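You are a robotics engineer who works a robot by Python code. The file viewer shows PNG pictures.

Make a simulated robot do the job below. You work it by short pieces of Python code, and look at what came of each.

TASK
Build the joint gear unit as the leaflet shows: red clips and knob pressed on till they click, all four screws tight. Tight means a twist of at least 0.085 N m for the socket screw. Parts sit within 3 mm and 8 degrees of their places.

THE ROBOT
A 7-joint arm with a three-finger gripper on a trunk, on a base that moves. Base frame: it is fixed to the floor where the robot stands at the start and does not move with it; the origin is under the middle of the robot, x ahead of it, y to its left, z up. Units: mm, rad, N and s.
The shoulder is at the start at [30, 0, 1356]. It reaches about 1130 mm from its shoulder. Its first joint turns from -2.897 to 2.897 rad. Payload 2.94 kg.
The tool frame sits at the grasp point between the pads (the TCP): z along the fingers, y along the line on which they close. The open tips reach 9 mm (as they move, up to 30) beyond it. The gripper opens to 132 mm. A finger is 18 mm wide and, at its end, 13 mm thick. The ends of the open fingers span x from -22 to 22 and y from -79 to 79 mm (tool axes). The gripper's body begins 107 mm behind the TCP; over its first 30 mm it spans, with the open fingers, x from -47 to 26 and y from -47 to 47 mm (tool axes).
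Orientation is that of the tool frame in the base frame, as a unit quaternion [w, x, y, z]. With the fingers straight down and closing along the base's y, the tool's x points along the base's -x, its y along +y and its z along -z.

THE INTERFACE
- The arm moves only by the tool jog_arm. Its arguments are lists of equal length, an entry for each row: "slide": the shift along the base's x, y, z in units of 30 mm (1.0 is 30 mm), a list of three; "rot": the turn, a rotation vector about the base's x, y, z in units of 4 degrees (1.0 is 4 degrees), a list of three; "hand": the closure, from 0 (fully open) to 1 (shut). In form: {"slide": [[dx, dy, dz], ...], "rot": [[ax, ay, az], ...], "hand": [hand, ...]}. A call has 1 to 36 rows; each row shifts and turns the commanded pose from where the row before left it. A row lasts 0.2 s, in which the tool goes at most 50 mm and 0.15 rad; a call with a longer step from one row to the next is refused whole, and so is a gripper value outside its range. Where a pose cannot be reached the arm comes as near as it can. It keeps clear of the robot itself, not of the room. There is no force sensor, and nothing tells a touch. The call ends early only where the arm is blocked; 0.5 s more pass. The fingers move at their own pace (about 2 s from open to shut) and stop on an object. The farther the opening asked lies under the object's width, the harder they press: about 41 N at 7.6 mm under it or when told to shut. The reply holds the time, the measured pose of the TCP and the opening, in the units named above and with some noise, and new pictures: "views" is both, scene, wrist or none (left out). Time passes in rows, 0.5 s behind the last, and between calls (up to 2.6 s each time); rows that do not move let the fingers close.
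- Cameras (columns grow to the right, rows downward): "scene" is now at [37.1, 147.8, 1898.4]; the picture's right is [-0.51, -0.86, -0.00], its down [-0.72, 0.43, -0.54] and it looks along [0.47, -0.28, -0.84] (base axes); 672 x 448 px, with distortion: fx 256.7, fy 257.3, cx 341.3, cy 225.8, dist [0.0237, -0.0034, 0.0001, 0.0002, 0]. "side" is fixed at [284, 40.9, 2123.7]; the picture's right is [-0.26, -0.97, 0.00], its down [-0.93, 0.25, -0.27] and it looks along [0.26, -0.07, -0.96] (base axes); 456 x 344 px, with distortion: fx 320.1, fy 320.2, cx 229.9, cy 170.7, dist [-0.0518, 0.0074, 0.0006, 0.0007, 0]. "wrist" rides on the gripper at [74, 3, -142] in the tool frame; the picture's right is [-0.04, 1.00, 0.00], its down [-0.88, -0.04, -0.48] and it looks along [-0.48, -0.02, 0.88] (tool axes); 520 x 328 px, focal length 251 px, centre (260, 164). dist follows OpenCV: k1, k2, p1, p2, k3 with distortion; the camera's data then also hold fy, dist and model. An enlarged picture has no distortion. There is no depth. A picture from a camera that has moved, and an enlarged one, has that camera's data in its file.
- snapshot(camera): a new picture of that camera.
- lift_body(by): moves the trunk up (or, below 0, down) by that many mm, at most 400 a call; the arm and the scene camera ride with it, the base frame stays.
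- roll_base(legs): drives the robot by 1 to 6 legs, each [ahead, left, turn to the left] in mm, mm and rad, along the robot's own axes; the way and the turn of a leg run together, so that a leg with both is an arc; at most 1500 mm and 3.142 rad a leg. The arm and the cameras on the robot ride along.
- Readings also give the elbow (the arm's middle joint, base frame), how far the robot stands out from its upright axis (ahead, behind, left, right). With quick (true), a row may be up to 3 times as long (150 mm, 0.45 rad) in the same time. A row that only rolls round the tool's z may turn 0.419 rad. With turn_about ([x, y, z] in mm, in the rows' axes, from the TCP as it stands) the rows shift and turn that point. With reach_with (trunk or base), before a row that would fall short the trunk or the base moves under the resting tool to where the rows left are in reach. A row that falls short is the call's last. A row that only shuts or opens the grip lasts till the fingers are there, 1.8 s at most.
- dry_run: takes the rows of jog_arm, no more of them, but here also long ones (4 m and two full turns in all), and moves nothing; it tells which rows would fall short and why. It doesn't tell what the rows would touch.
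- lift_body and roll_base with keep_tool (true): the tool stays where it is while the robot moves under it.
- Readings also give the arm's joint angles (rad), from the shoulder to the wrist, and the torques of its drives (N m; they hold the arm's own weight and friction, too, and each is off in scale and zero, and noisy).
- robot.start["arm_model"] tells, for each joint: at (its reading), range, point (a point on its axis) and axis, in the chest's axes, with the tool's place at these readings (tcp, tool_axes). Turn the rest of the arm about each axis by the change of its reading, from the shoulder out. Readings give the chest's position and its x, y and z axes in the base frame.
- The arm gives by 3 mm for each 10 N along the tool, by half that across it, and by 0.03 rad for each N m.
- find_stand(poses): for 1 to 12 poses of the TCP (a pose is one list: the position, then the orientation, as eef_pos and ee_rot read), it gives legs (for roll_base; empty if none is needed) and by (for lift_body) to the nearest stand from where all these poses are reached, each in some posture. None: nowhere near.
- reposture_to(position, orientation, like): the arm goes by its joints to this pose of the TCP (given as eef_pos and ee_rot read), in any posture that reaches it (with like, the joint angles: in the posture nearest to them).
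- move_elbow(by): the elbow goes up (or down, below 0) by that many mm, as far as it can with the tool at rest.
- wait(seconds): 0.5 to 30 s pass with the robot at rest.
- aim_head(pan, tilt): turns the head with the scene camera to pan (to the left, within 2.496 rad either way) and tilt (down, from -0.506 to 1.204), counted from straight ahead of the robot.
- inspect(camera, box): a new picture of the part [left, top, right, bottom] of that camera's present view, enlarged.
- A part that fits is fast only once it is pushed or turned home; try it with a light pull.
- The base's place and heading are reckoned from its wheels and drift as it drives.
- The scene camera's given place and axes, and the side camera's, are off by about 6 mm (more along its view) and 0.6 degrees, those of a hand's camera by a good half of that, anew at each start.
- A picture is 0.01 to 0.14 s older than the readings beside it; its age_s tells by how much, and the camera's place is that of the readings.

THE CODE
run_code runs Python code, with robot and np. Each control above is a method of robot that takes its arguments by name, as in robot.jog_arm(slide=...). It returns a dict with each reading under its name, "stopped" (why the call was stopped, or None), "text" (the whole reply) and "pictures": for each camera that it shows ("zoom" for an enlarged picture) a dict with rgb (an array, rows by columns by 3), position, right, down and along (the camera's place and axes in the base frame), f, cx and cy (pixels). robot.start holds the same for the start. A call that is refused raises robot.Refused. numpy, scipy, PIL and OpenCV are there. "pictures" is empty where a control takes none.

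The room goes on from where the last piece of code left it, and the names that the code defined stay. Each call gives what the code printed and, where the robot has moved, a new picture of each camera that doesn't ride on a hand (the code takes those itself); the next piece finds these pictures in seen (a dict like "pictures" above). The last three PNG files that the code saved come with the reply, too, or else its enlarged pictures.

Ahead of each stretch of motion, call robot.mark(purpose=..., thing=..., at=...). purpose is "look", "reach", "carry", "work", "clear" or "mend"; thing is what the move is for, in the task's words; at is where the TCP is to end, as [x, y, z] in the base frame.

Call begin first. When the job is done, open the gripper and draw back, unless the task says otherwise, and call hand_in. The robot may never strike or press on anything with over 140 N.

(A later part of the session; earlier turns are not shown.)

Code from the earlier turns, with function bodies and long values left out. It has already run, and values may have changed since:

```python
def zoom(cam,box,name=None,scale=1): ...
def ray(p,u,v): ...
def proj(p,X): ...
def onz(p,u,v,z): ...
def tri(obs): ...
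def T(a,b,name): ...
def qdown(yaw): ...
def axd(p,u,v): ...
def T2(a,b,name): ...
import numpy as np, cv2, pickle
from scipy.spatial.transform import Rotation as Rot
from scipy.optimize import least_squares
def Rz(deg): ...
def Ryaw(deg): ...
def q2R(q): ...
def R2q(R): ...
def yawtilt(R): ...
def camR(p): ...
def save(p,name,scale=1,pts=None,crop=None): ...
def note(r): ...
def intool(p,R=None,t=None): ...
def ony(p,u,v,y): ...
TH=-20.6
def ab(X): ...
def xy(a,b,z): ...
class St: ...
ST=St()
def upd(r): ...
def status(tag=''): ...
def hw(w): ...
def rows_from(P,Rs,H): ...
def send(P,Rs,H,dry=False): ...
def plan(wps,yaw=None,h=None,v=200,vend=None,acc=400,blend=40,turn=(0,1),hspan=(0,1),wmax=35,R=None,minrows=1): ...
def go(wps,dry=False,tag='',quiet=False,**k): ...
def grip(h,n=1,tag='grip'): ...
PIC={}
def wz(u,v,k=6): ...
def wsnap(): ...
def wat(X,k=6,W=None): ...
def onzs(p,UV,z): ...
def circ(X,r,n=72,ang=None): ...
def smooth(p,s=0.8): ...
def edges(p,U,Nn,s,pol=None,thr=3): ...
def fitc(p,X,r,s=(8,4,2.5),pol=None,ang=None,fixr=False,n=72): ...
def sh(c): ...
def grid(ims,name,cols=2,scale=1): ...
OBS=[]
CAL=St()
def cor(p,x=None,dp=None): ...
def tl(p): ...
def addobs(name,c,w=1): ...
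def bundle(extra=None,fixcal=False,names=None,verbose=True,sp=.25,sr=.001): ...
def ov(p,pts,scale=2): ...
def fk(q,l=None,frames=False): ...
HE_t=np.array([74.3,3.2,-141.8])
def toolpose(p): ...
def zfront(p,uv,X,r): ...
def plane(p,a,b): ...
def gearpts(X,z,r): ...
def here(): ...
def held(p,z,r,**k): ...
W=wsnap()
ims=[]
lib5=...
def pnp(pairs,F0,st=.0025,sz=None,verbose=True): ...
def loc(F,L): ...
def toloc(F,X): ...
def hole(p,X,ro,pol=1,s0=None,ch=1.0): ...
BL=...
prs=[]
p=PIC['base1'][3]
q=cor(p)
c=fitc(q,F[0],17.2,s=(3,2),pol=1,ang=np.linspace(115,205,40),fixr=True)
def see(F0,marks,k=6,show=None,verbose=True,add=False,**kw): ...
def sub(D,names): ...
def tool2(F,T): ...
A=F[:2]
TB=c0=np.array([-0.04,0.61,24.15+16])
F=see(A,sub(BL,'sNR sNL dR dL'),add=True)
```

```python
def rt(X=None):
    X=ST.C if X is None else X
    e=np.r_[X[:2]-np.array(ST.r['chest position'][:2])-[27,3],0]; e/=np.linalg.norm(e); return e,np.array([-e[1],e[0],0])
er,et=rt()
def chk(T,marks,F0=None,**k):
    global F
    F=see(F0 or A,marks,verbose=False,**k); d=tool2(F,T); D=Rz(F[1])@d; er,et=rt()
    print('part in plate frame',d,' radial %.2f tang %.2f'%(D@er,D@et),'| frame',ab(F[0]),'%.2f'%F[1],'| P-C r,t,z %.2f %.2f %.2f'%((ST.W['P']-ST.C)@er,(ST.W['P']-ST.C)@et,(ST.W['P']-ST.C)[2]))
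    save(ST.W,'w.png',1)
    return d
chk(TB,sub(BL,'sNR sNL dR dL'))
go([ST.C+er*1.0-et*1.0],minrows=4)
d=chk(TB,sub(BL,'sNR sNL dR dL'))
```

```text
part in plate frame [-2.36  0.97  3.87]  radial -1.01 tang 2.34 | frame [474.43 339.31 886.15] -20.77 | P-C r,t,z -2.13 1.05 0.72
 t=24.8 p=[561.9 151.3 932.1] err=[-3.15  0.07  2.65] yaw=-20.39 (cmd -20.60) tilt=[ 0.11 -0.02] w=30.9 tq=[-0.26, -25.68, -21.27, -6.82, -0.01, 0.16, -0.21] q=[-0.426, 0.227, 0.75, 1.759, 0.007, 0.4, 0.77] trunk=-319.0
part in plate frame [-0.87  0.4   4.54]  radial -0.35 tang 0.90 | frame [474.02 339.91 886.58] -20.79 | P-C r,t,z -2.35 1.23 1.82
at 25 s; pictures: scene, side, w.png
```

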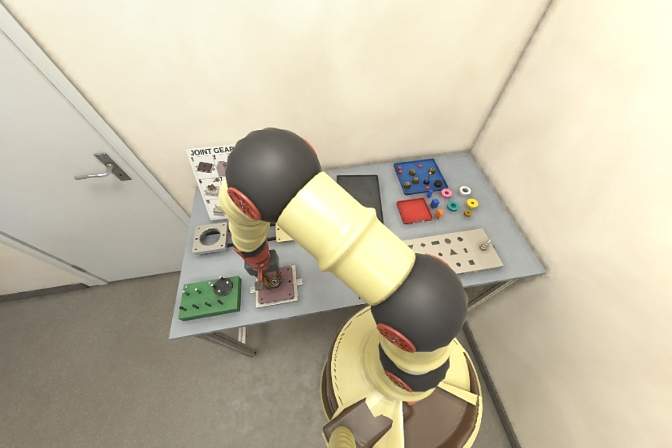

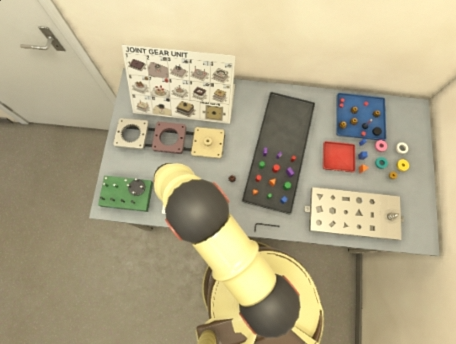

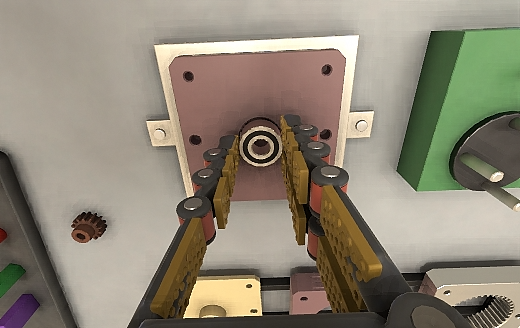

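```python
def mv(da,db,dz,rows=4,**k): return go([ST.C+Rz(A[1])@np.array([da,db,dz],float)],minrows=rows,**k)
mv(.75,-.35,-3.2)
d=chk(TB,sub(BL,'sNR sNL dR dL'))
```

```text
t=25.8 p=[563.6 151.4 926.8] err=[-2.03  0.76  0.55] yaw=-20.39 (cmd -20.60) tilt=[ 0.11 -0.02] w=30.9 tq=[-0.68, -26.75, -20.87, -5.99, 0.03, -0.06, -0.23] q=[-0.424, 0.234, 0.754, 1.754, 0.007, 0.393, 0.77] trunk=-319.0
part in plate frame [0.05 0.21 0.46]  radial 0.19 tang 0.11 | frame [474.42 340.34 886.33] -20.74 | P-C r,t,z -1.53 1.30 0.69
at 26 s; pictures: scene, side, w.png
```

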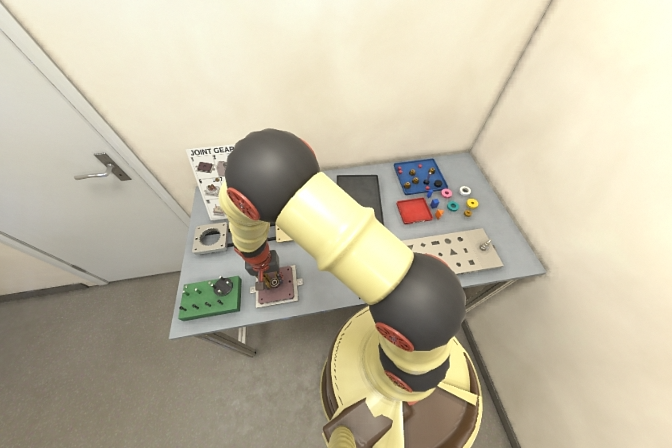

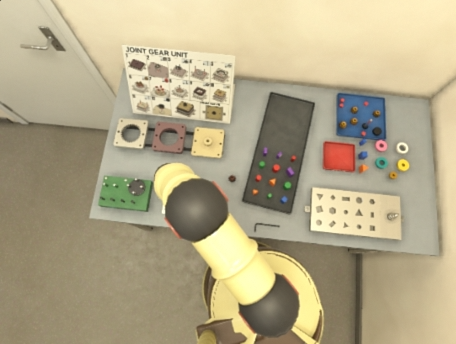

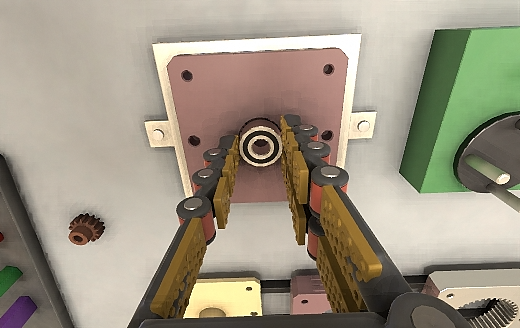

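```python
mv(0,-.1,-9.6,rows=6)
d=chk(TB,sub(BL,'sNR sNL dR dL'))
p=wat(ST.p+[0,0,-24],3); c=held(p,24.2,13.24,s=(10,3,2.5),pol=1,rtrue=13.24); print(c['T'],c['Ts']); save(p,'a.png',2.4)
```

```text
t=27.3 p=[563.4 151.  918.5] err=[-2.19  0.45  1.85] yaw=-20.39 (cmd -20.60) tilt=[-0.02 -0.11] w=30.9 tq=[-2.07, -25.78, -21.36, -7.15, 0.24, -0.12, -0.22] q=[-0.428, 0.251, 0.761, 1.744, 0.0, 0.379, 0.777] trunk=-319.0
part in plate frame [-0.15  0.34 -8.32]  radial 0.14 tang 0.35 | frame [474.92 339.53 886.3 ] -20.82 | P-C r,t,z -1.72 0.77 1.47
[-0.06  0.57 24.2 ] [-0.06  0.57 24.2 ]
at 27 s; pictures: scene, side, w.png, a.png
```

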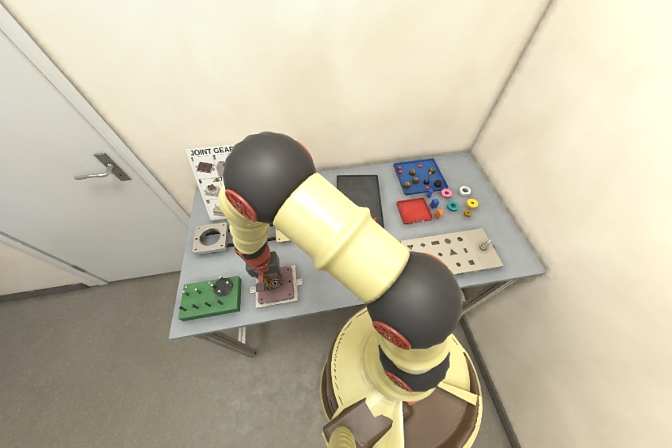

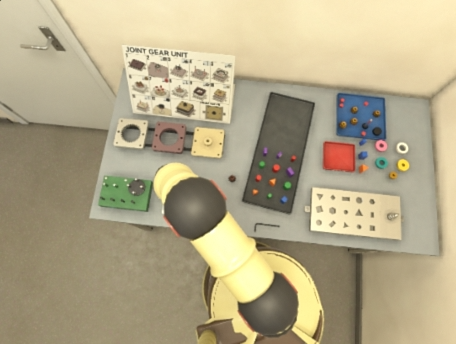

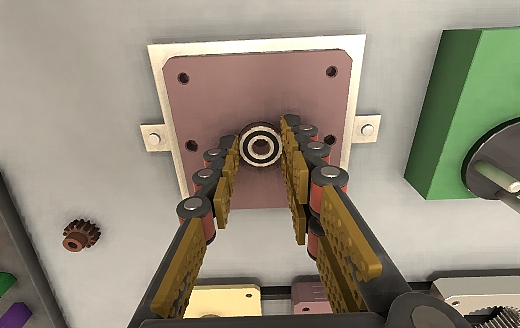

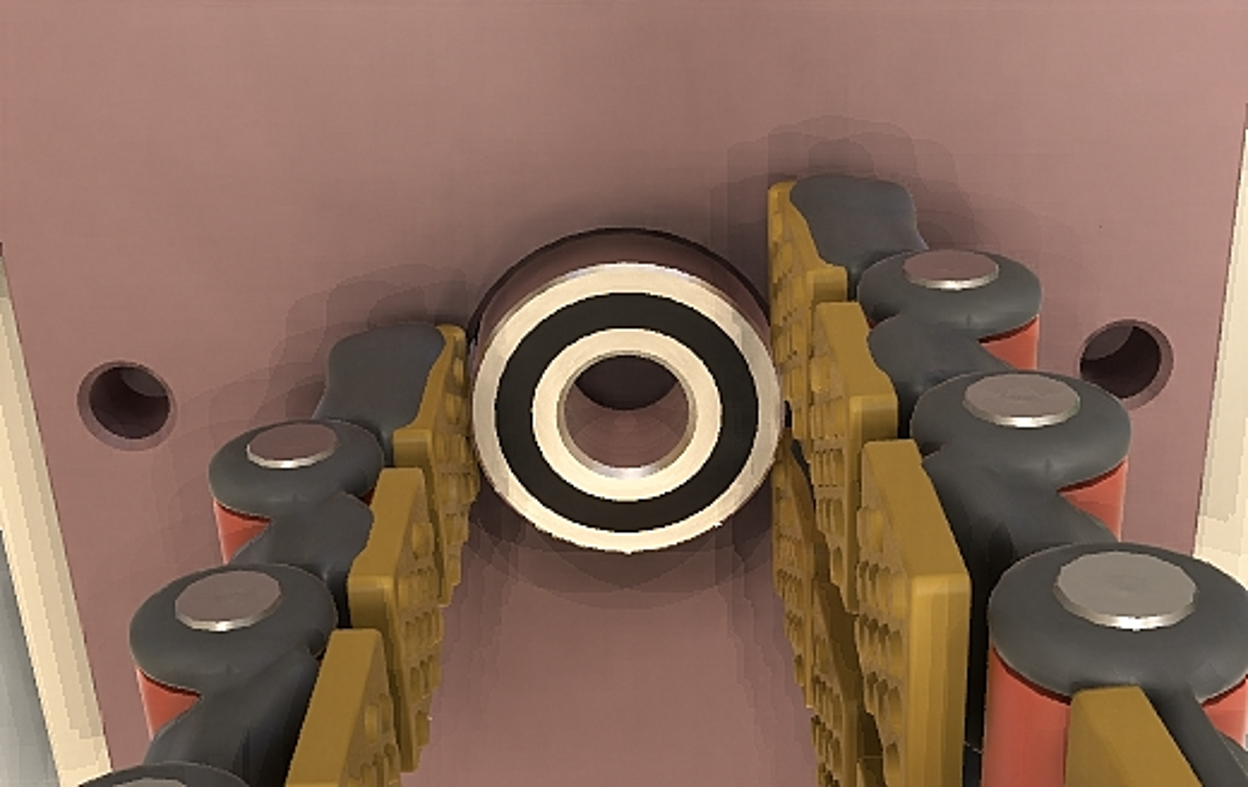

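```python
robot.mark(purpose='clear',thing='bearing',at=ST.C.tolist())
grip(hw(44))
d=chk(TB,sub(BL,'sNR sNL dR dL'))
p=wat(F[0],4); q=cor(p)
for z in [4]:
    c=fitc(q,F[0]+[0,0,z],13.24,s=(14,5,2.5),pol=1); Xs=q['position']+(c['X']-q['position'])*13.24/c['r']; print(toloc(F,c['X']),toloc(F,Xs),c['frac'])
save(p,'a.png',2.4)
```

```text
grip t=28.1 p=[565.2 152.1 918.1] err=[-0.39  1.55  1.45] yaw=-20.39 (cmd -20.60) tilt=[-0.11  0.02] w=44.2 tq=[-0.66, -26.27, -20.52, -5.65, 0.11, -0.09, -0.35] q=[-0.426, 0.251, 0.761, 1.744, 0.0, 0.382, 0.777] trunk=-319.0
part in plate frame [ 0.25  0.77 -7.99]  radial 0.72 tang 0.38 | frame [474.72 340.57 886.45] -20.79 | P-C r,t,z -0.49 1.70 1.96
[-0.31  0.13  4.  ] [-0.25  0.13  3.86] 1.0
at 28 s; pictures: scene, side, w.png, a.png
```

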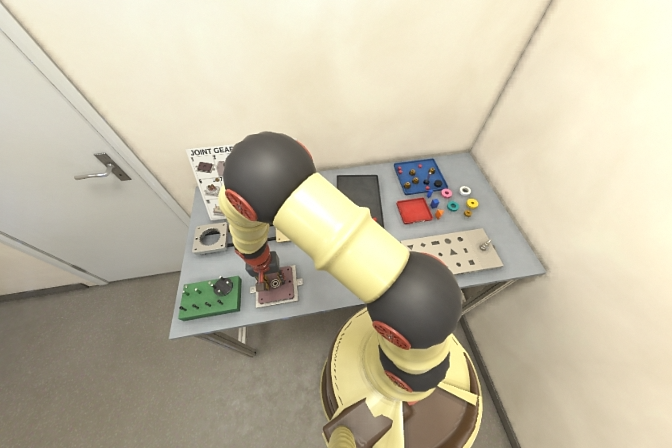

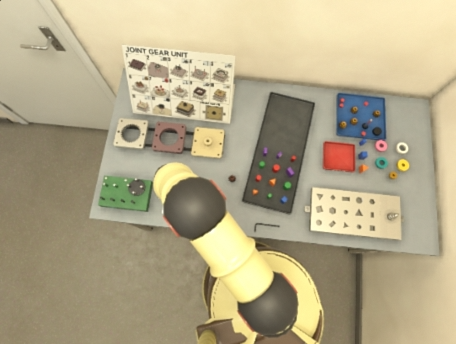

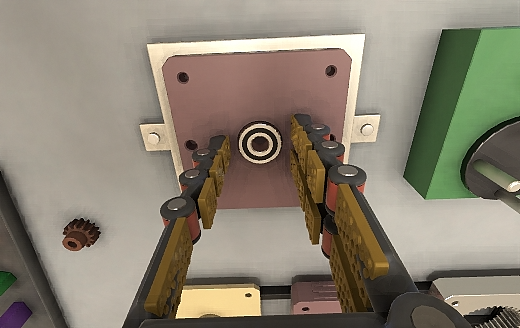

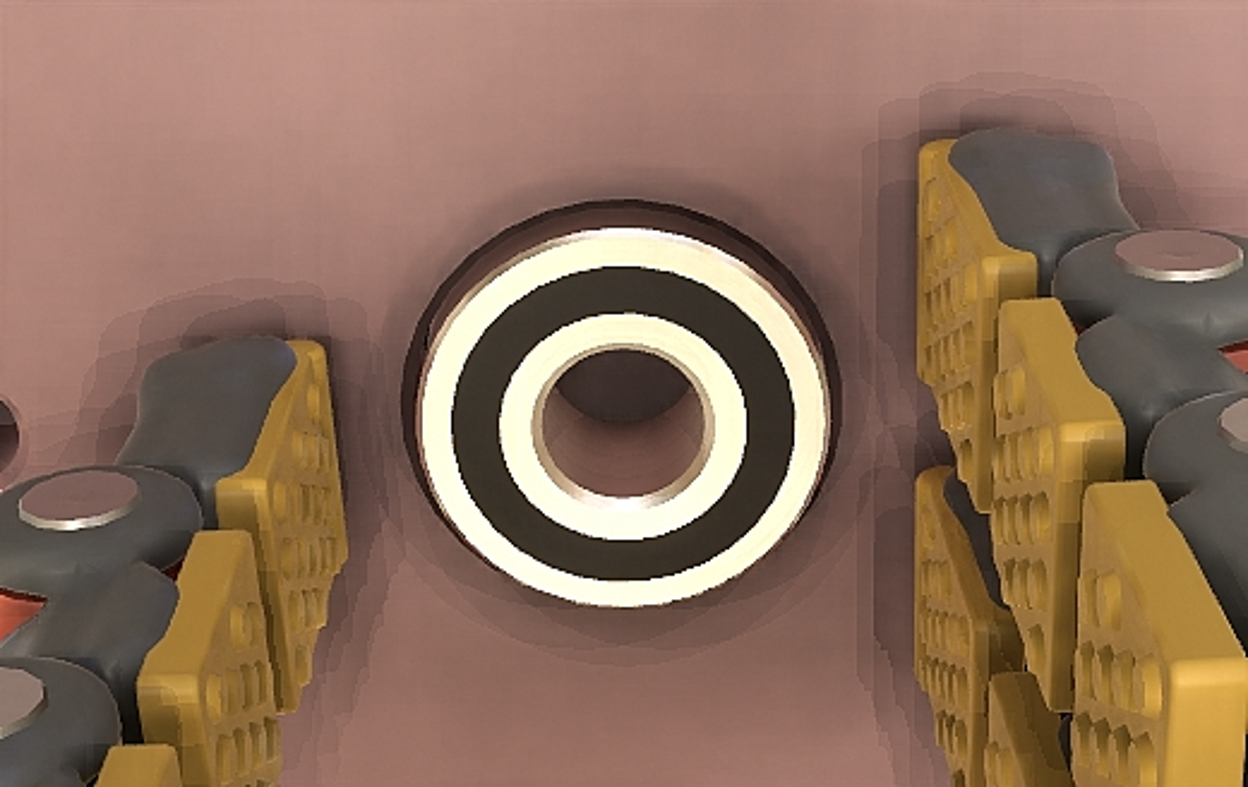

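```python
p=PIC['sc_left'][1]
X0=onz(p,330,200,886); save(p,'a.png',2)
g=cor(PIC['green0'][1]); 
pins0={'pn':(1207-728,131),'pr':(997-728,285),'pl':(1311-728,272),'pf':(1106-728,411)}
w1=cor(PIC['base1W'])
for n,uv in [('pr',(989,338))]:
    print(n,[ab(x) if i==0 else x for i,x in enumerate(tri([(g,pins0[n][0]/1.4,pins0[n][1]/1.4),(w1,uv[0]/2,uv[1]/2)]))])
for z in [925,930,935]:
    Pn={n:onz(g,u/1.4,v/1.4,z) for n,(u,v) in pins0.items()}
    print(z,{n:ab(x).round(1).tolist() for n,x in Pn.items()},np.linalg.norm(Pn['pn']-Pn['pf']),np.linalg.norm(Pn['pr']-Pn['pl']))
PIC['green1']=[wz(480,135,4),wz(440,130,3)]
save(PIC['green1'][0],'b.png',2.4)
```

```text
pr [array([490.34, 494.82, 930.48]), array([0.22, 0.22])]
925 {'pn': [466.7, 525.7, 925.0], 'pr': [493.5, 498.7, 925.0], 'pl': [493.4, 552.1, 925.0], 'pf': [520.2, 525.2, 925.0]} 53.50581705606267 53.45130732373833
930 {'pn': [464.6, 521.5, 930.0], 'pr': [490.8, 495.2, 930.0], 'pl': [490.8, 547.4, 930.0], 'pf': [516.9, 521.1, 930.0]} 52.27506891187285 52.221813019889424
935 {'pn': [462.6, 517.4, 935.0], 'pr': [488.2, 491.6, 935.0], 'pl': [488.2, 542.6, 935.0], 'pf': [513.7, 516.9, 935.0]} 51.044320767683125 50.99231871604066
at 28 s; pictures: a.png, b.png
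```

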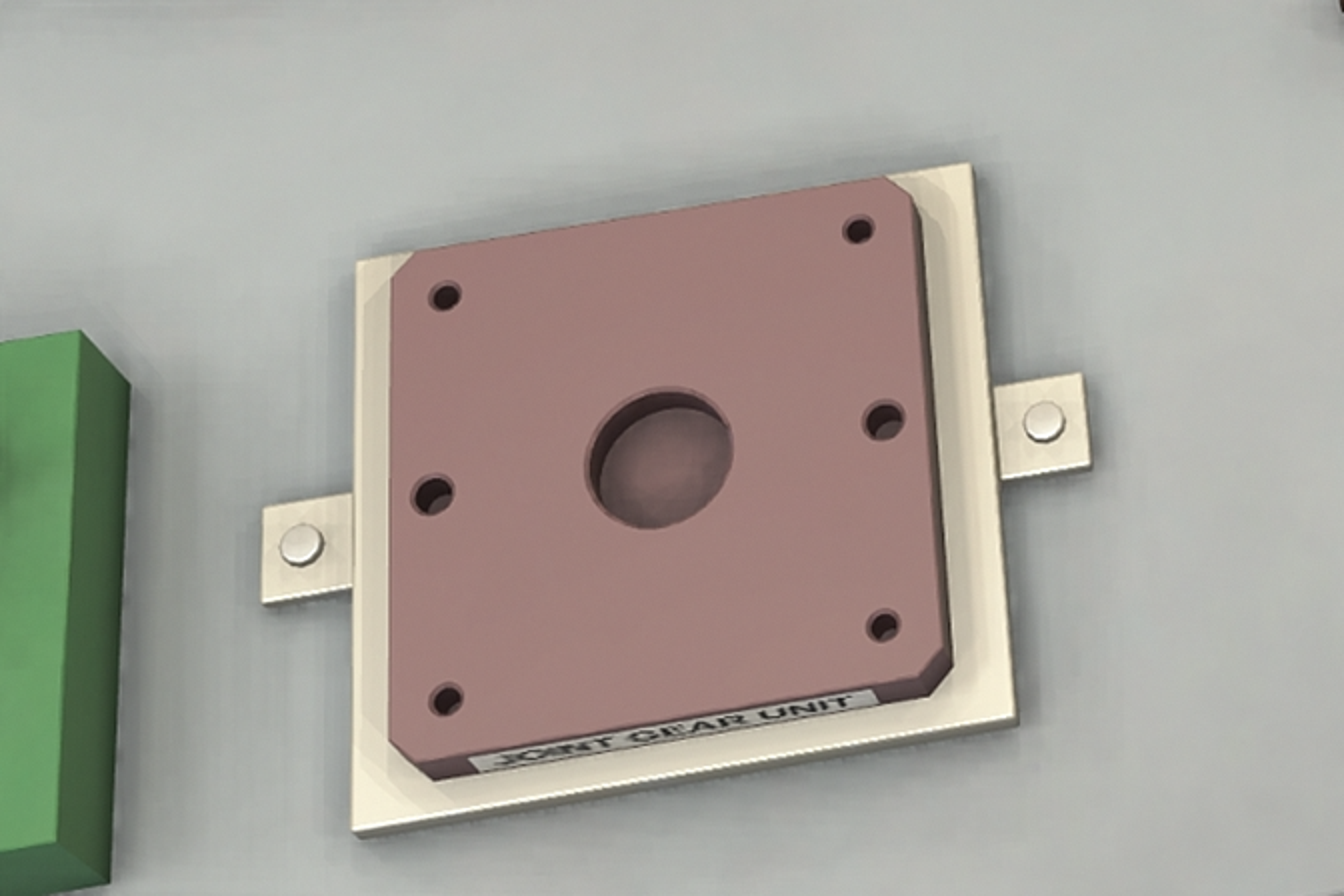

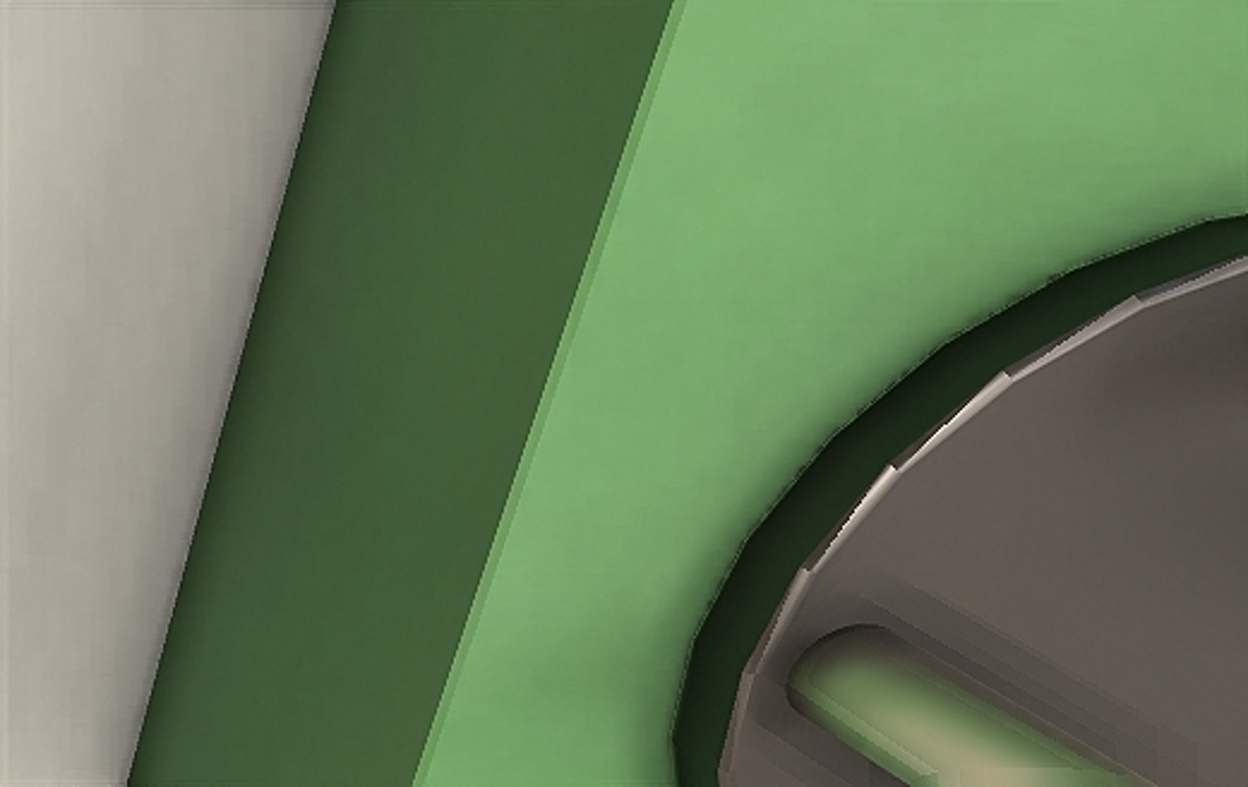

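```python
XC=xy(490.5,520.5,931)
g1=cor(PIC['green1'][0])
for uv in [(830,440),(893,468),(945,345),(1007,374)]: print(zfront(g1,(uv[0]/2.4,uv[1]/2.4),XC,33),zfront(g1,(uv[0]/2.4,uv[1]/2.4),XC,34))
tgt=xy(490.5,520.5,985)
robot.mark(purpose='reach',thing='planet carrier',at=xy(490.5,520.5,925).tolist())
go([ST.C+[0,0,72],tgt],h=hw(88),hspan=(.2,1),v=180,acc=350,blend=45)
W=wsnap(); save(W,'a.png',2); PIC['green2W']=W
PIC['green2']=[wat(xy(a,b,z),k,W) for a,b,z,k in [(490,520,915,2.5),(430,540,915,4),(430,620,915,4),(490,620,915,4)]]
save(PIC['green2'][0],'b.png',2.4); grid(PIC['green2'][1:],'c.png',2,1.3)
```

```text
898.6519199164675 899.628837189655
904.229063338585 905.1726734128445
898.6997767746589 899.7351240419034
904.1620978446931 905.161303975417
 t=30.4 p=[637.6 316.8 983.2] err=[-4.67  2.16 -1.8 ] yaw=-20.51 (cmd -20.60) tilt=[-0.02 -0.11] w=87.7 tq=[-0.8, -32.0, -24.48, -9.94, 0.13, -0.12, -0.32] q=[-0.627, 0.44, 0.567, 1.426, -0.003, 0.703, 0.981] trunk=-319.0
at 30 s; pictures: scene, side, a.png, b.png, c.png
```

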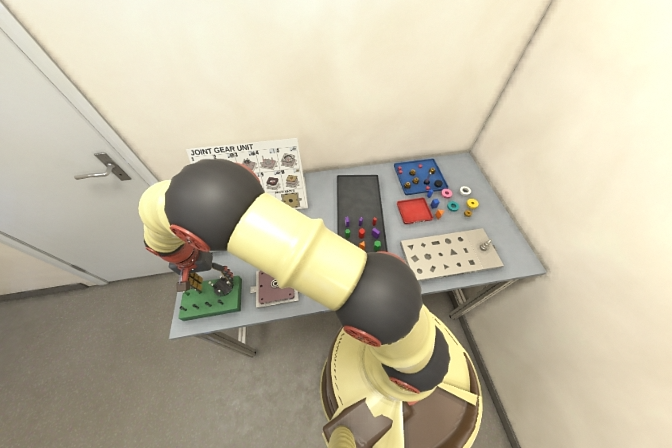

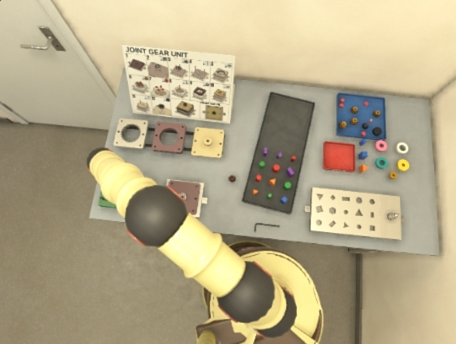

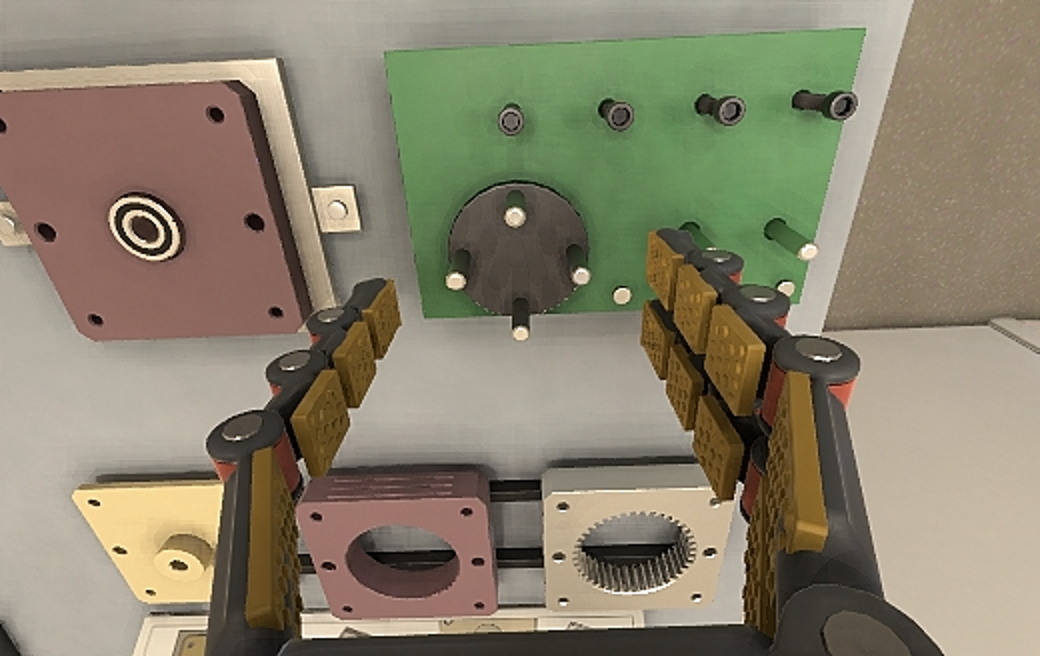

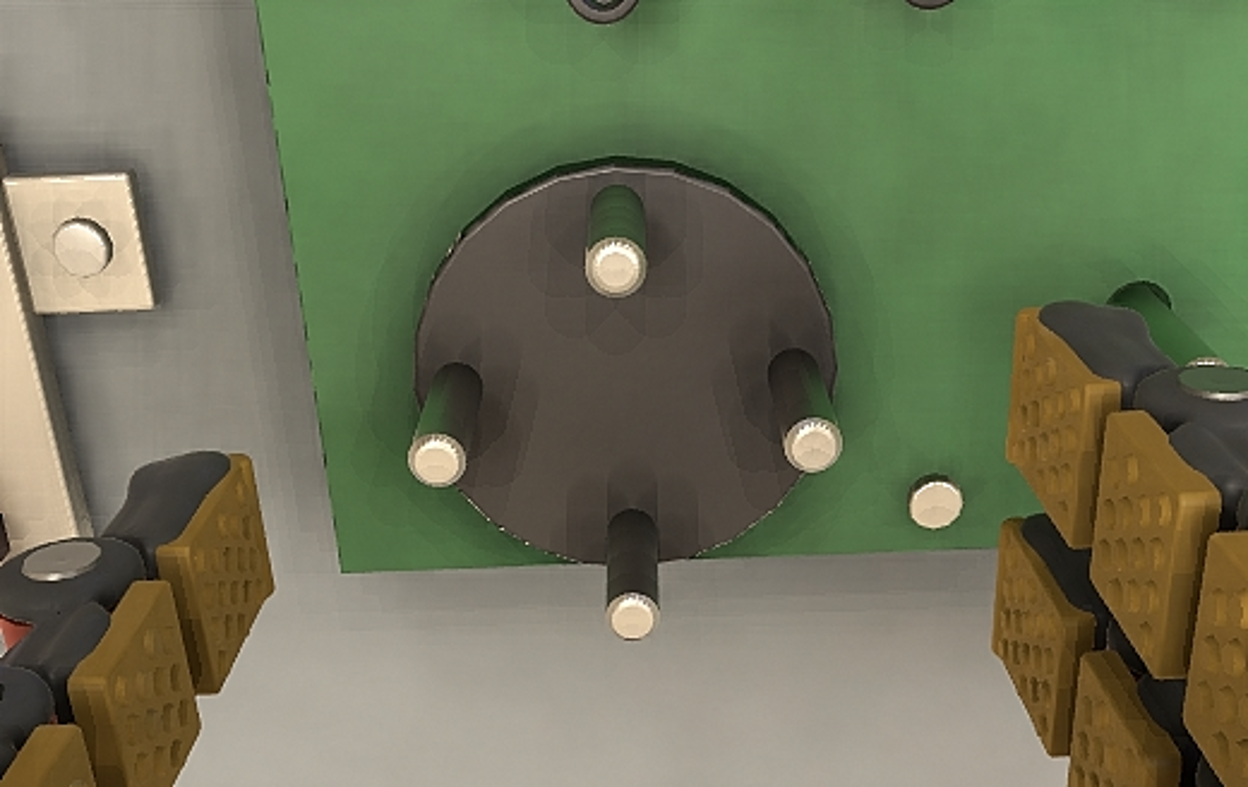

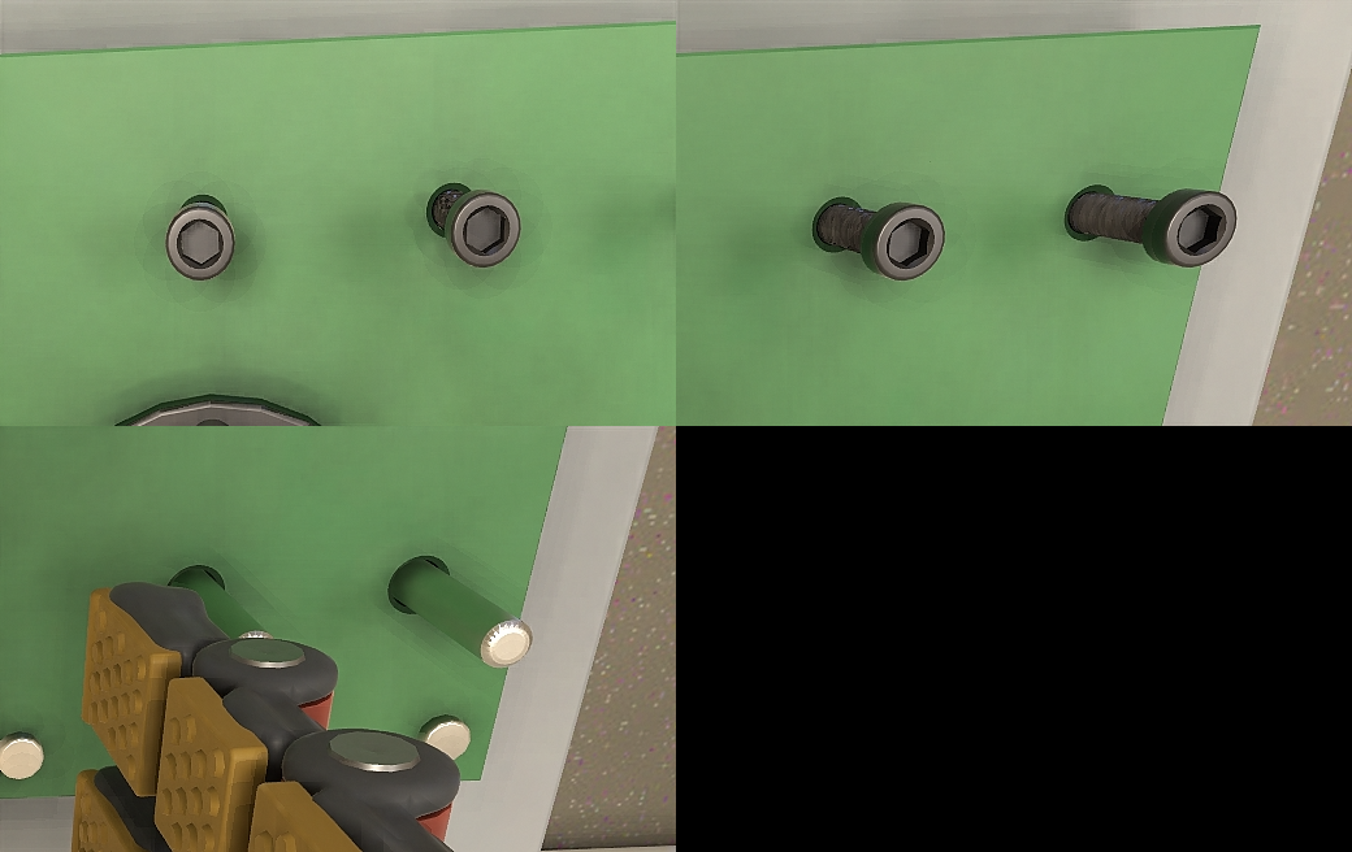

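```python
p=PIC['green2'][0]; q=cor(p)
for pts,y in [([(247,457),(273,590)],-44.35),([(1017,313),(1007,455),(1003,523),(992,645)],44.35)]:
    for u,v in pts: print(ony(tl(p),u/2.4,v/2.4,y))
F=see(A,BL,k=5,add=True)
def top(p,X,r=4,s0=2.,**k):
    q=cor(p); sc=q['f']/np.linalg.norm(X-q['position'])
    return fitc(q,X,r,s=(max(4,sc*s0),max(3,sc*.6),2.5),pol=-1,**k)
pinsX={}
for n,uv,uv0 in [('pn',(615,267),pins0['pn']),('pr',(437,460),pins0['pr']),('pl',(813,445),pins0['pl']),('pf',(633,617),pins0['pf'])]:
    X=onz(q,uv[0]/2.4,uv[1]/2.4,930); c=top(p,X); print(n,sh(c)); addobs('k'+n,c,.6)
    X=onz(g,uv0[0]/1.4,uv0[1]/1.4,930); c=top(PIC['green0'][1],X); print(n,sh(c)); addobs('k'+n,c,.6)
X,e=tri([(q,935/2.4,502/2.4),(g,(1258-728)/1.4,311/1.4)]); print('bolt',ab(X),e)
X,e=tri([(q,342/2.4,572/2.4),(g,4/1.4,367/1.4)]); print('block corner',ab(X),e)
X,e=tri([(cor(PIC['green2'][1]),200/1.3,243/1.3),(cor(PIC['green0'][0]),451/1.4,213/1.4)]); print('screw top',ab(X),e)
X,e=tri([(cor(PIC['green2'][1]),203/1.3,217/1.3),(cor(PIC['green0'][0]),316/1.4,176/1.4)]); print('screw hole',ab(X),e)
bundle(sp=.5,sr=.0015)
```

```text
[  9.22 -44.35  21.26]
[ -8.8  -44.35  22.02]
[22.29 44.35 21.17]
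[ 5.32 44.35 20.78]
[-3.19 44.35 20.21]
[-20.43  44.35  21.  ]
   sNL [425.52 389.11 886.05] r=3.99 in=0.89 rms=0.018 used
   dL [474.51 391.99 886.05] r=5.19 in=0.79 rms=0.019 used
frame [474.36 339.94 885.97] yaw -20.79 tilt mrad [0.59 0.61] res px 0.0975
pn [464.86 519.32 930.  ] r=3.59 in=0.75 rms=0.116
pn [464.65 521.49 930.  ] r=4.01 in=0.94 rms=0.064
pr [491.04 493.37 930.  ] r=4.01 in=0.90 rms=0.103
pr [490.88 495.18 930.  ] r=4.02 in=0.94 rms=0.061
pl [491.28 546.08 930.  ] r=3.99 in=0.96 rms=0.082
pl [490.95 547.63 930.  ] r=4.03 in=0.96 rms=0.065
pf [517.29 519.69 930.  ] r=3.72 in=0.69 rms=0.128
pf [516.92 521.03 930.  ] r=3.71 in=0.76 rms=0.095
bolt [515.63 570.16 898.47] [0.13 0.13]
block corner [524.58 469.98 896.99] [0.26 0.26]
screw top [429.99 520.15 927.4 ] [0.08 0.08]
screw hole [429.63 520.19 896.7 ] [0.26 0.26]
cal t [1.01 0.23 0.05] +- [2.44 2.85 3.  ] r(deg) [-0.05  0.18  0.32] +- [0.16 0.12 0.13] cost 9.9 66
  rd 1 [0.2 0.  0.2] [-0.18 -1.06  0.23]
  rd 2 [-0.23 -0.08 -0.55] [ 0.09  1.04 -0.52]
  rd 3 [-0.06  0.16  0.09] [0.22 0.13 0.23]
  rd 4 [-0.15 -0.4   0.06] [-0.14  0.09 -0.2 ]
  rd 9 [0.24 0.3  0.15] [ 0.09  0.01 -0.  ]
  rd 11 [ 0.06 -0.12  0.26] [ 0.16 -0.02 -0.68]
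  rd 12 [ 0.09  0.05 -0.06] [ 0.12 -0.15 -0.19]
  rd 13 [-0.07  0.13 -0.18] [ 0.01 -0.02  0.04]
  rd 18 [-0.07 -0.06 -0.02] [-0.27  0.08  0.76]
  bearI [ 911.32 -283.95  882.06] r 9.55 sd [2.57 2.78 3.22] n 6 res [0.14 0.3  0.65]
  bearO [ 911.3  -283.96  882.07] r 13.25 sd [2.56 2.78 3.22] n 7 res [0.22 0.24 0.62]
  c1 [ 972.83 -287.04  875.13] r 7.50 sd [6.24 3.62 9.91] n 2 res [0.06 0.06 0.09]
  c2 [ 946.78 -283.51  875.69] r 7.49 sd [2.63 2.79 3.38] n 6 res [0.08 0.11 0.07]
  c3 [ 966.99 -391.19  877.94] r 7.45 sd [2.4  2.56 1.62] n 1 res [0. 0. 0.]
  c4 [ 823.54 -377.83  878.03] r 7.34 sd [2.13 2.79 2.  ] n 1 res [0. 0. 0.]
  dL [474.86 391.55 885.49] r 5.21 sd [2.53 2.84 3.09] n 3 res [0.07 0.18 0.04]
  dR [474.54 287.37 885.68] r 5.21 sd [2.4  2.84 3.15] n 4 res [0.17 0.09 0.39]
  g1 [ 929.73 -338.72  887.91] r 8.98 sd [2.53 2.71 3.31] n 4 res [0.19 0.03 0.85]
  g2 [ 875.94 -336.36  887.82] r 8.95 sd [2.49 2.7  3.19] n 7 res [0.17 0.2  0.8 ]
  g3 [ 854.38 -288.8   887.81] r 8.98 sd [2.59 2.8  3.22] n 3 res [0.05 0.12 0.9 ]
  g4 [ 923.02 -435.74  888.52] r 9.13 sd [5.43 3.71 4.94] n 2 res [0.26 0.09 0.22]
  kpf [516.54 519.7  931.56] r 3.69 sd [2.73 2.89 3.14] n 2 res [0.01 0.14 0.  ]
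  kpl [490.59 545.82 931.9 ] r 3.97 sd [2.77 2.89 3.16] n 2 res [0.01 0.14 0.18]
  kpn [464.23 519.36 932.63] r 3.75 sd [2.71 2.87 3.12] n 2 res [0.02 0.26 1.59]
  kpr [490.33 493.67 932.13] r 3.97 sd [2.67 2.87 3.11] n 2 res [0.   0.   0.07]
  sFL [523.72 388.68 886.02] r 3.96 sd [2.51 2.4  1.69] n 1 res [0. 0. 0.]
  sFR [523.41 290.65 886.02] r 3.97 sd [2.41 2.01 2.16] n 1 res [0. 0. 0.]
  sNL [425.76 388.71 885.63] r 4.00 sd [2.54 2.83 3.09] n 4 res [0.23 0.25 0.11]
  sNR [425.4  290.61 885.94] r 4.00 sd [2.42 2.88 3.65] n 3 res [0.06 0.16 0.05]
  sun [ 860.98 -385.97  933.29] r 5.00 sd [2.4  2.61 3.12] n 3 res [0.1  0.08 0.1 ]
at 30 s; pictures: 183_zoom.png, 184_zoom.png, 185_zoom.png
```

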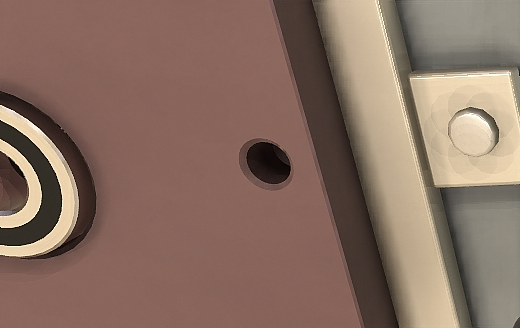

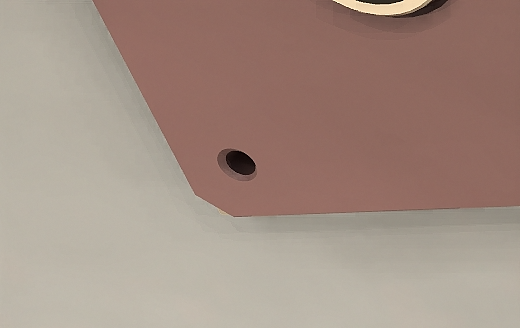

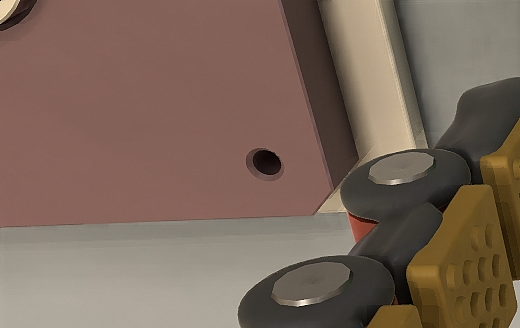

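```python
def tipz(w): return -68.6+np.sqrt(100**2-(w/2+.7)**2)+.4
XC=np.mean([CAL.L[n][:3] for n in ('kpn','kpr','kpl','kpf')],0); print(ab(XC))
q=cor(PIC['green2'][0])
for z in (901,902,903): print(z,sh(fitc(q,np.r_[XC[:2],z],32,s=(6,3),pol=(-1,1,-1),ang=np.r_[np.linspace(0,50,20),np.linspace(-100,-50,20)])))
g1=cor(PIC['green1'][0])
for uv in [(830,440),(893,468),(945,345),(1007,374)]: print(zfront(g1,(uv[0]/2.4,uv[1]/2.4),XC,32))
tgt=np.r_[XC[:2],926.5]
off=np.array([-1.5,1,.8])
go([tgt-off+[0,0,30],tgt-off],yaw=TH+15,turn=(0,.7),h=hw(77),v=80,acc=120)
def pins_tool(zt,yaw0,xy0=(0,0),k=5,names=(0,1,2,3),show=None):
    """carrier's pin tops in the tool frame"""
    W=tl(wsnap()); out={}; ims=[]
    for i in names:
        an=np.radians(yaw0+90*i); T=np.array([xy0[0]+26*np.cos(an),xy0[1]+26*np.sin(an),zt]); u,v=proj(W,T)[0]
        p=wz(u,v,k); c=held(p,zt,4,xy=T[:2],s=(18,6,2.5),pol=-1); out[i]=c
        print(i,c['T'],'r %.2f in %.2f'%(c['r'],c['frac'])); ims.append(ov(p,[(c['E'],'red')],1))
    if show: grid(ims,show,2,1.3)
    return out
W=cor(wsnap()); T=W['Rt'].T@(XC-W['P']); print('expected',T)
save(wz(260,150,2),'a.png',2.4)
o=pins_tool(T[2],15,T[:2],show='b.png')
```

```text
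[490.42 519.64 932.05]
901 [490.64 519.74 901.  ] r=33.60 in=0.65 rms=0.096
902 [490.49 519.82 902.  ] r=33.27 in=0.62 rms=0.118
903 [489.88 519.8  903.  ] r=33.32 in=0.65 rms=0.127
898.5255961974885
904.1057794624146
898.5074266570257
903.9768787577453
 t=32.2 p=[641.4 314.4 927. ] err=[-1.99  1.54  1.3 ] yaw=-5.73 (cmd -5.60) tilt=[-0.11  0.01] w=76.8 tq=[-0.83, -34.83, -23.84, -8.23, 0.04, -0.05, -0.27] q=[-0.62, 0.527, 0.599, 1.386, 0.0, 0.627, 0.712] trunk=-319.0
expected [-1.39 -0.86 -5.02]
0 [23.33  5.88 -5.02] r 4.03 in 1.00
1 [-8.92 24.4  -5.02] r 4.03 in 1.00
2 [-28.21  -7.91  -5.02] r 3.06 in 0.78
3 [  4.79 -26.36  -5.02] r 4.03 in 0.96
at 32 s; pictures: scene, side, a.png, b.png
```

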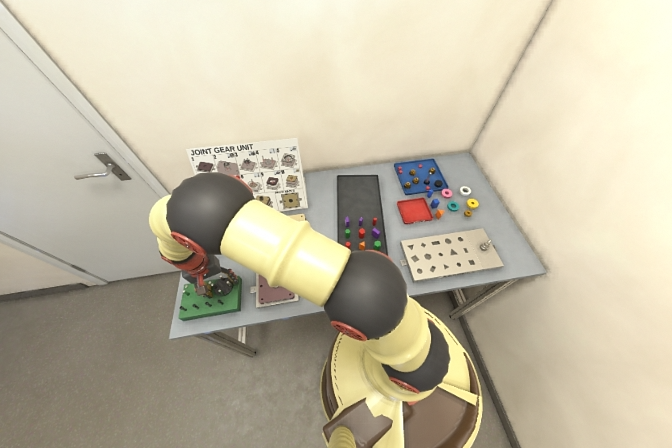

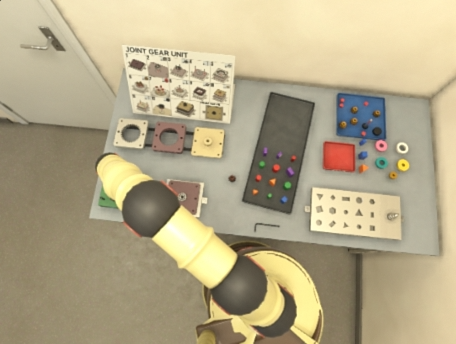

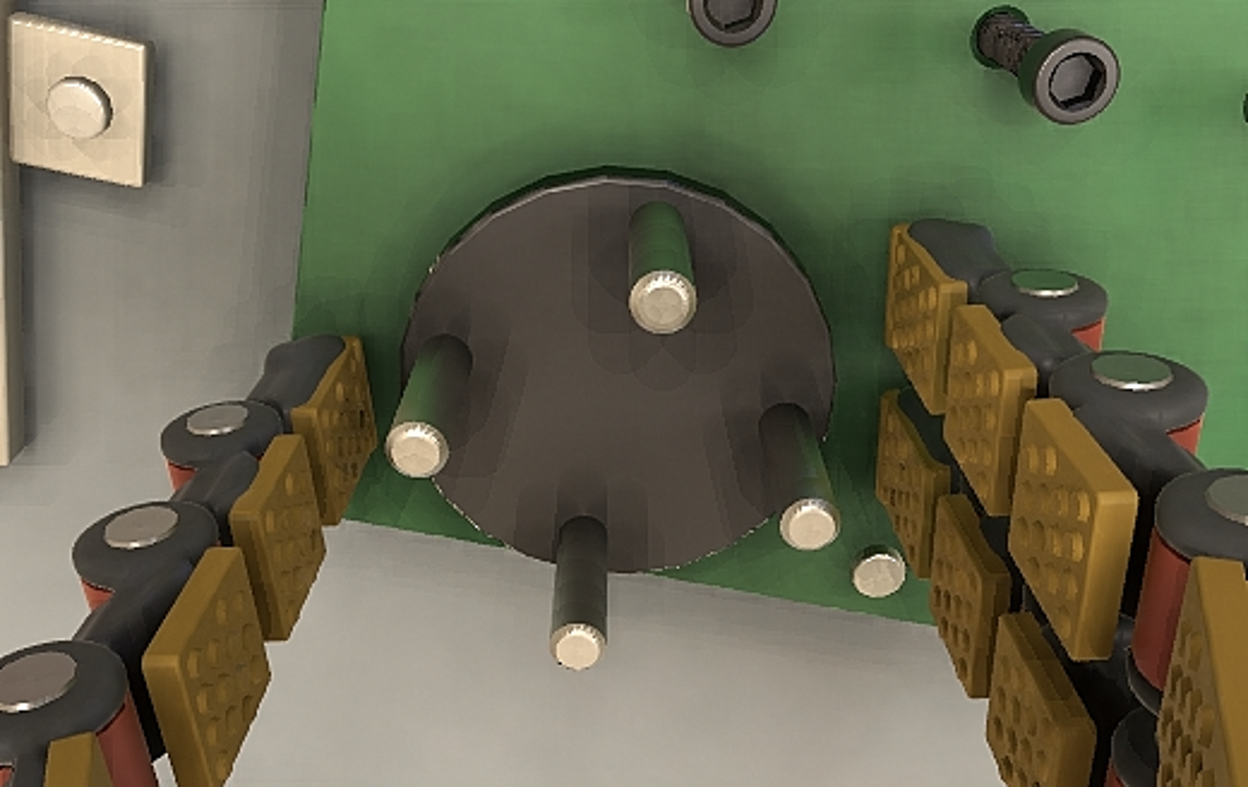

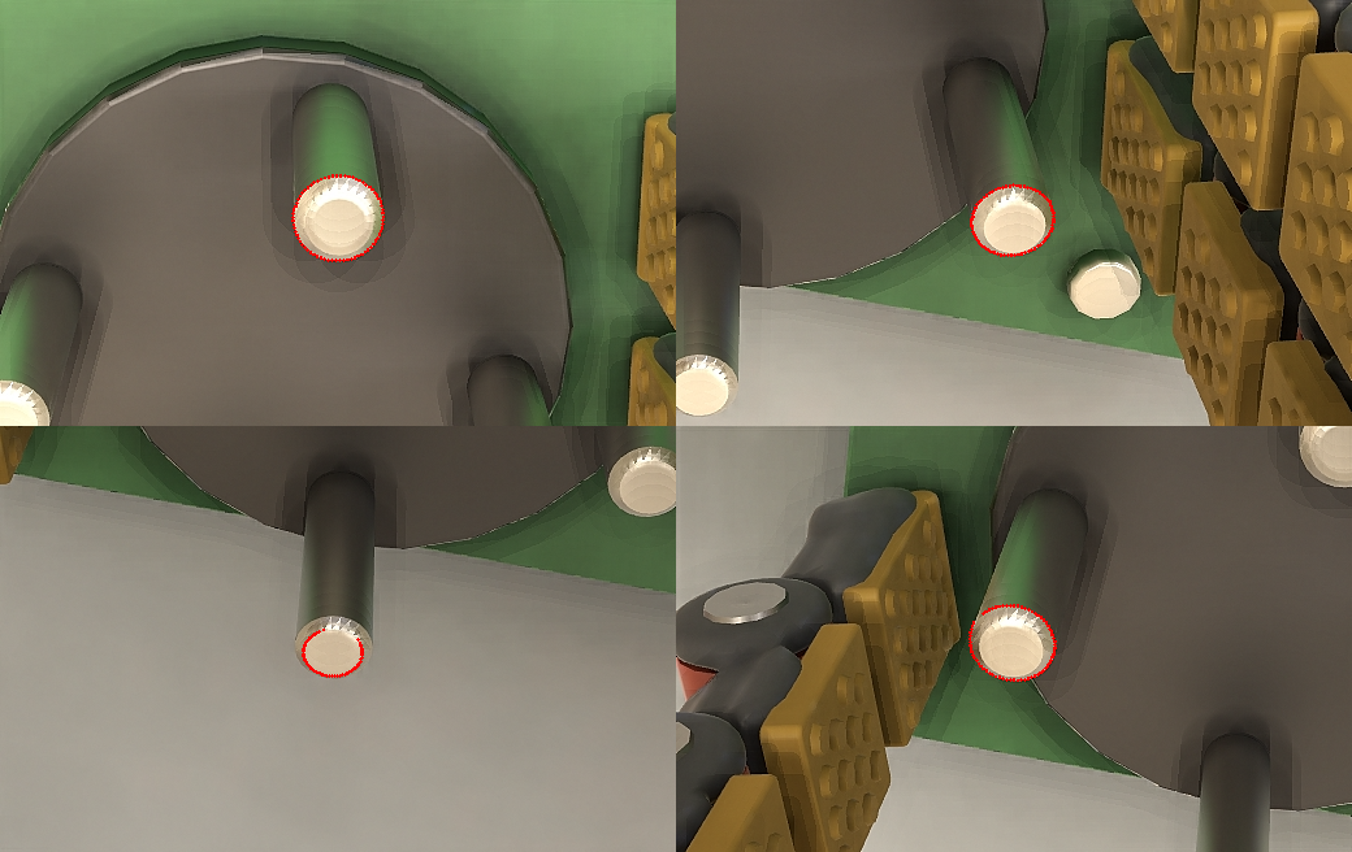

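```python
go([ST.C+W['Rt']@np.array([-1.2,-1.0,2.3])],minrows=3)
grip(hw(59))
save(wz(260,150,2),'a.png',2.4)
o=pins_tool(-8.5,15,names=(0,1,3))
def carrier_from(o):
    cam=HE_t+CAL.x[:3]; a,b=o[1]['T'],o[3]['T']; s=52/np.linalg.norm(a-b)
    Pn={i:cam+(o[i]['T']-cam)*s for i in o}; c=(Pn[1]+Pn[3])/2
    print('centre',c,'angle',np.degrees(np.arctan2(*(Pn[1]-Pn[3])[1::-1]))-90,'near pin',Pn[0]-c,np.linalg.norm(Pn[0]-c)); return c
TC=carrier_from(o)
```

```text
t=33.1 p=[643.5 313.  923.5] err=[-0.98  1.26  0.1 ] yaw=-5.73 (cmd -5.60) tilt=[-0.11  0.12] w=77.3 tq=[-0.4, -35.43, -24.26, -8.55, 0.12, -0.02, -0.28] q=[-0.614, 0.531, 0.599, 1.384, 0.002, 0.625, 0.707] trunk=-319.0
grip t=34.6 p=[643.1 312.8 923.8] err=[-1.38  1.06  0.4 ] yaw=-5.84 (cmd -5.60) tilt=[0.23 0.1 ] w=65.1 tq=[-0.85, -33.82, -23.86, -8.33, -0.11, 0.2, -0.2] q=[-0.613, 0.527, 0.6, 1.388, 0.007, 0.618, 0.702] trunk=-319.0
0 [25.91  7.01 -8.5 ] r 3.98 in 1.00
1 [-6.17 24.96 -8.5 ] r 3.60 in 0.53
3 [  7.61 -24.78  -8.5 ] r 3.98 in 0.99
centre [ 0.16  0.06 -7.5 ] angle 15.481718587032546 near pin [25.38  6.98  0.  ] 26.32151017827439
at 35 s; pictures: scene, side, a.png
```

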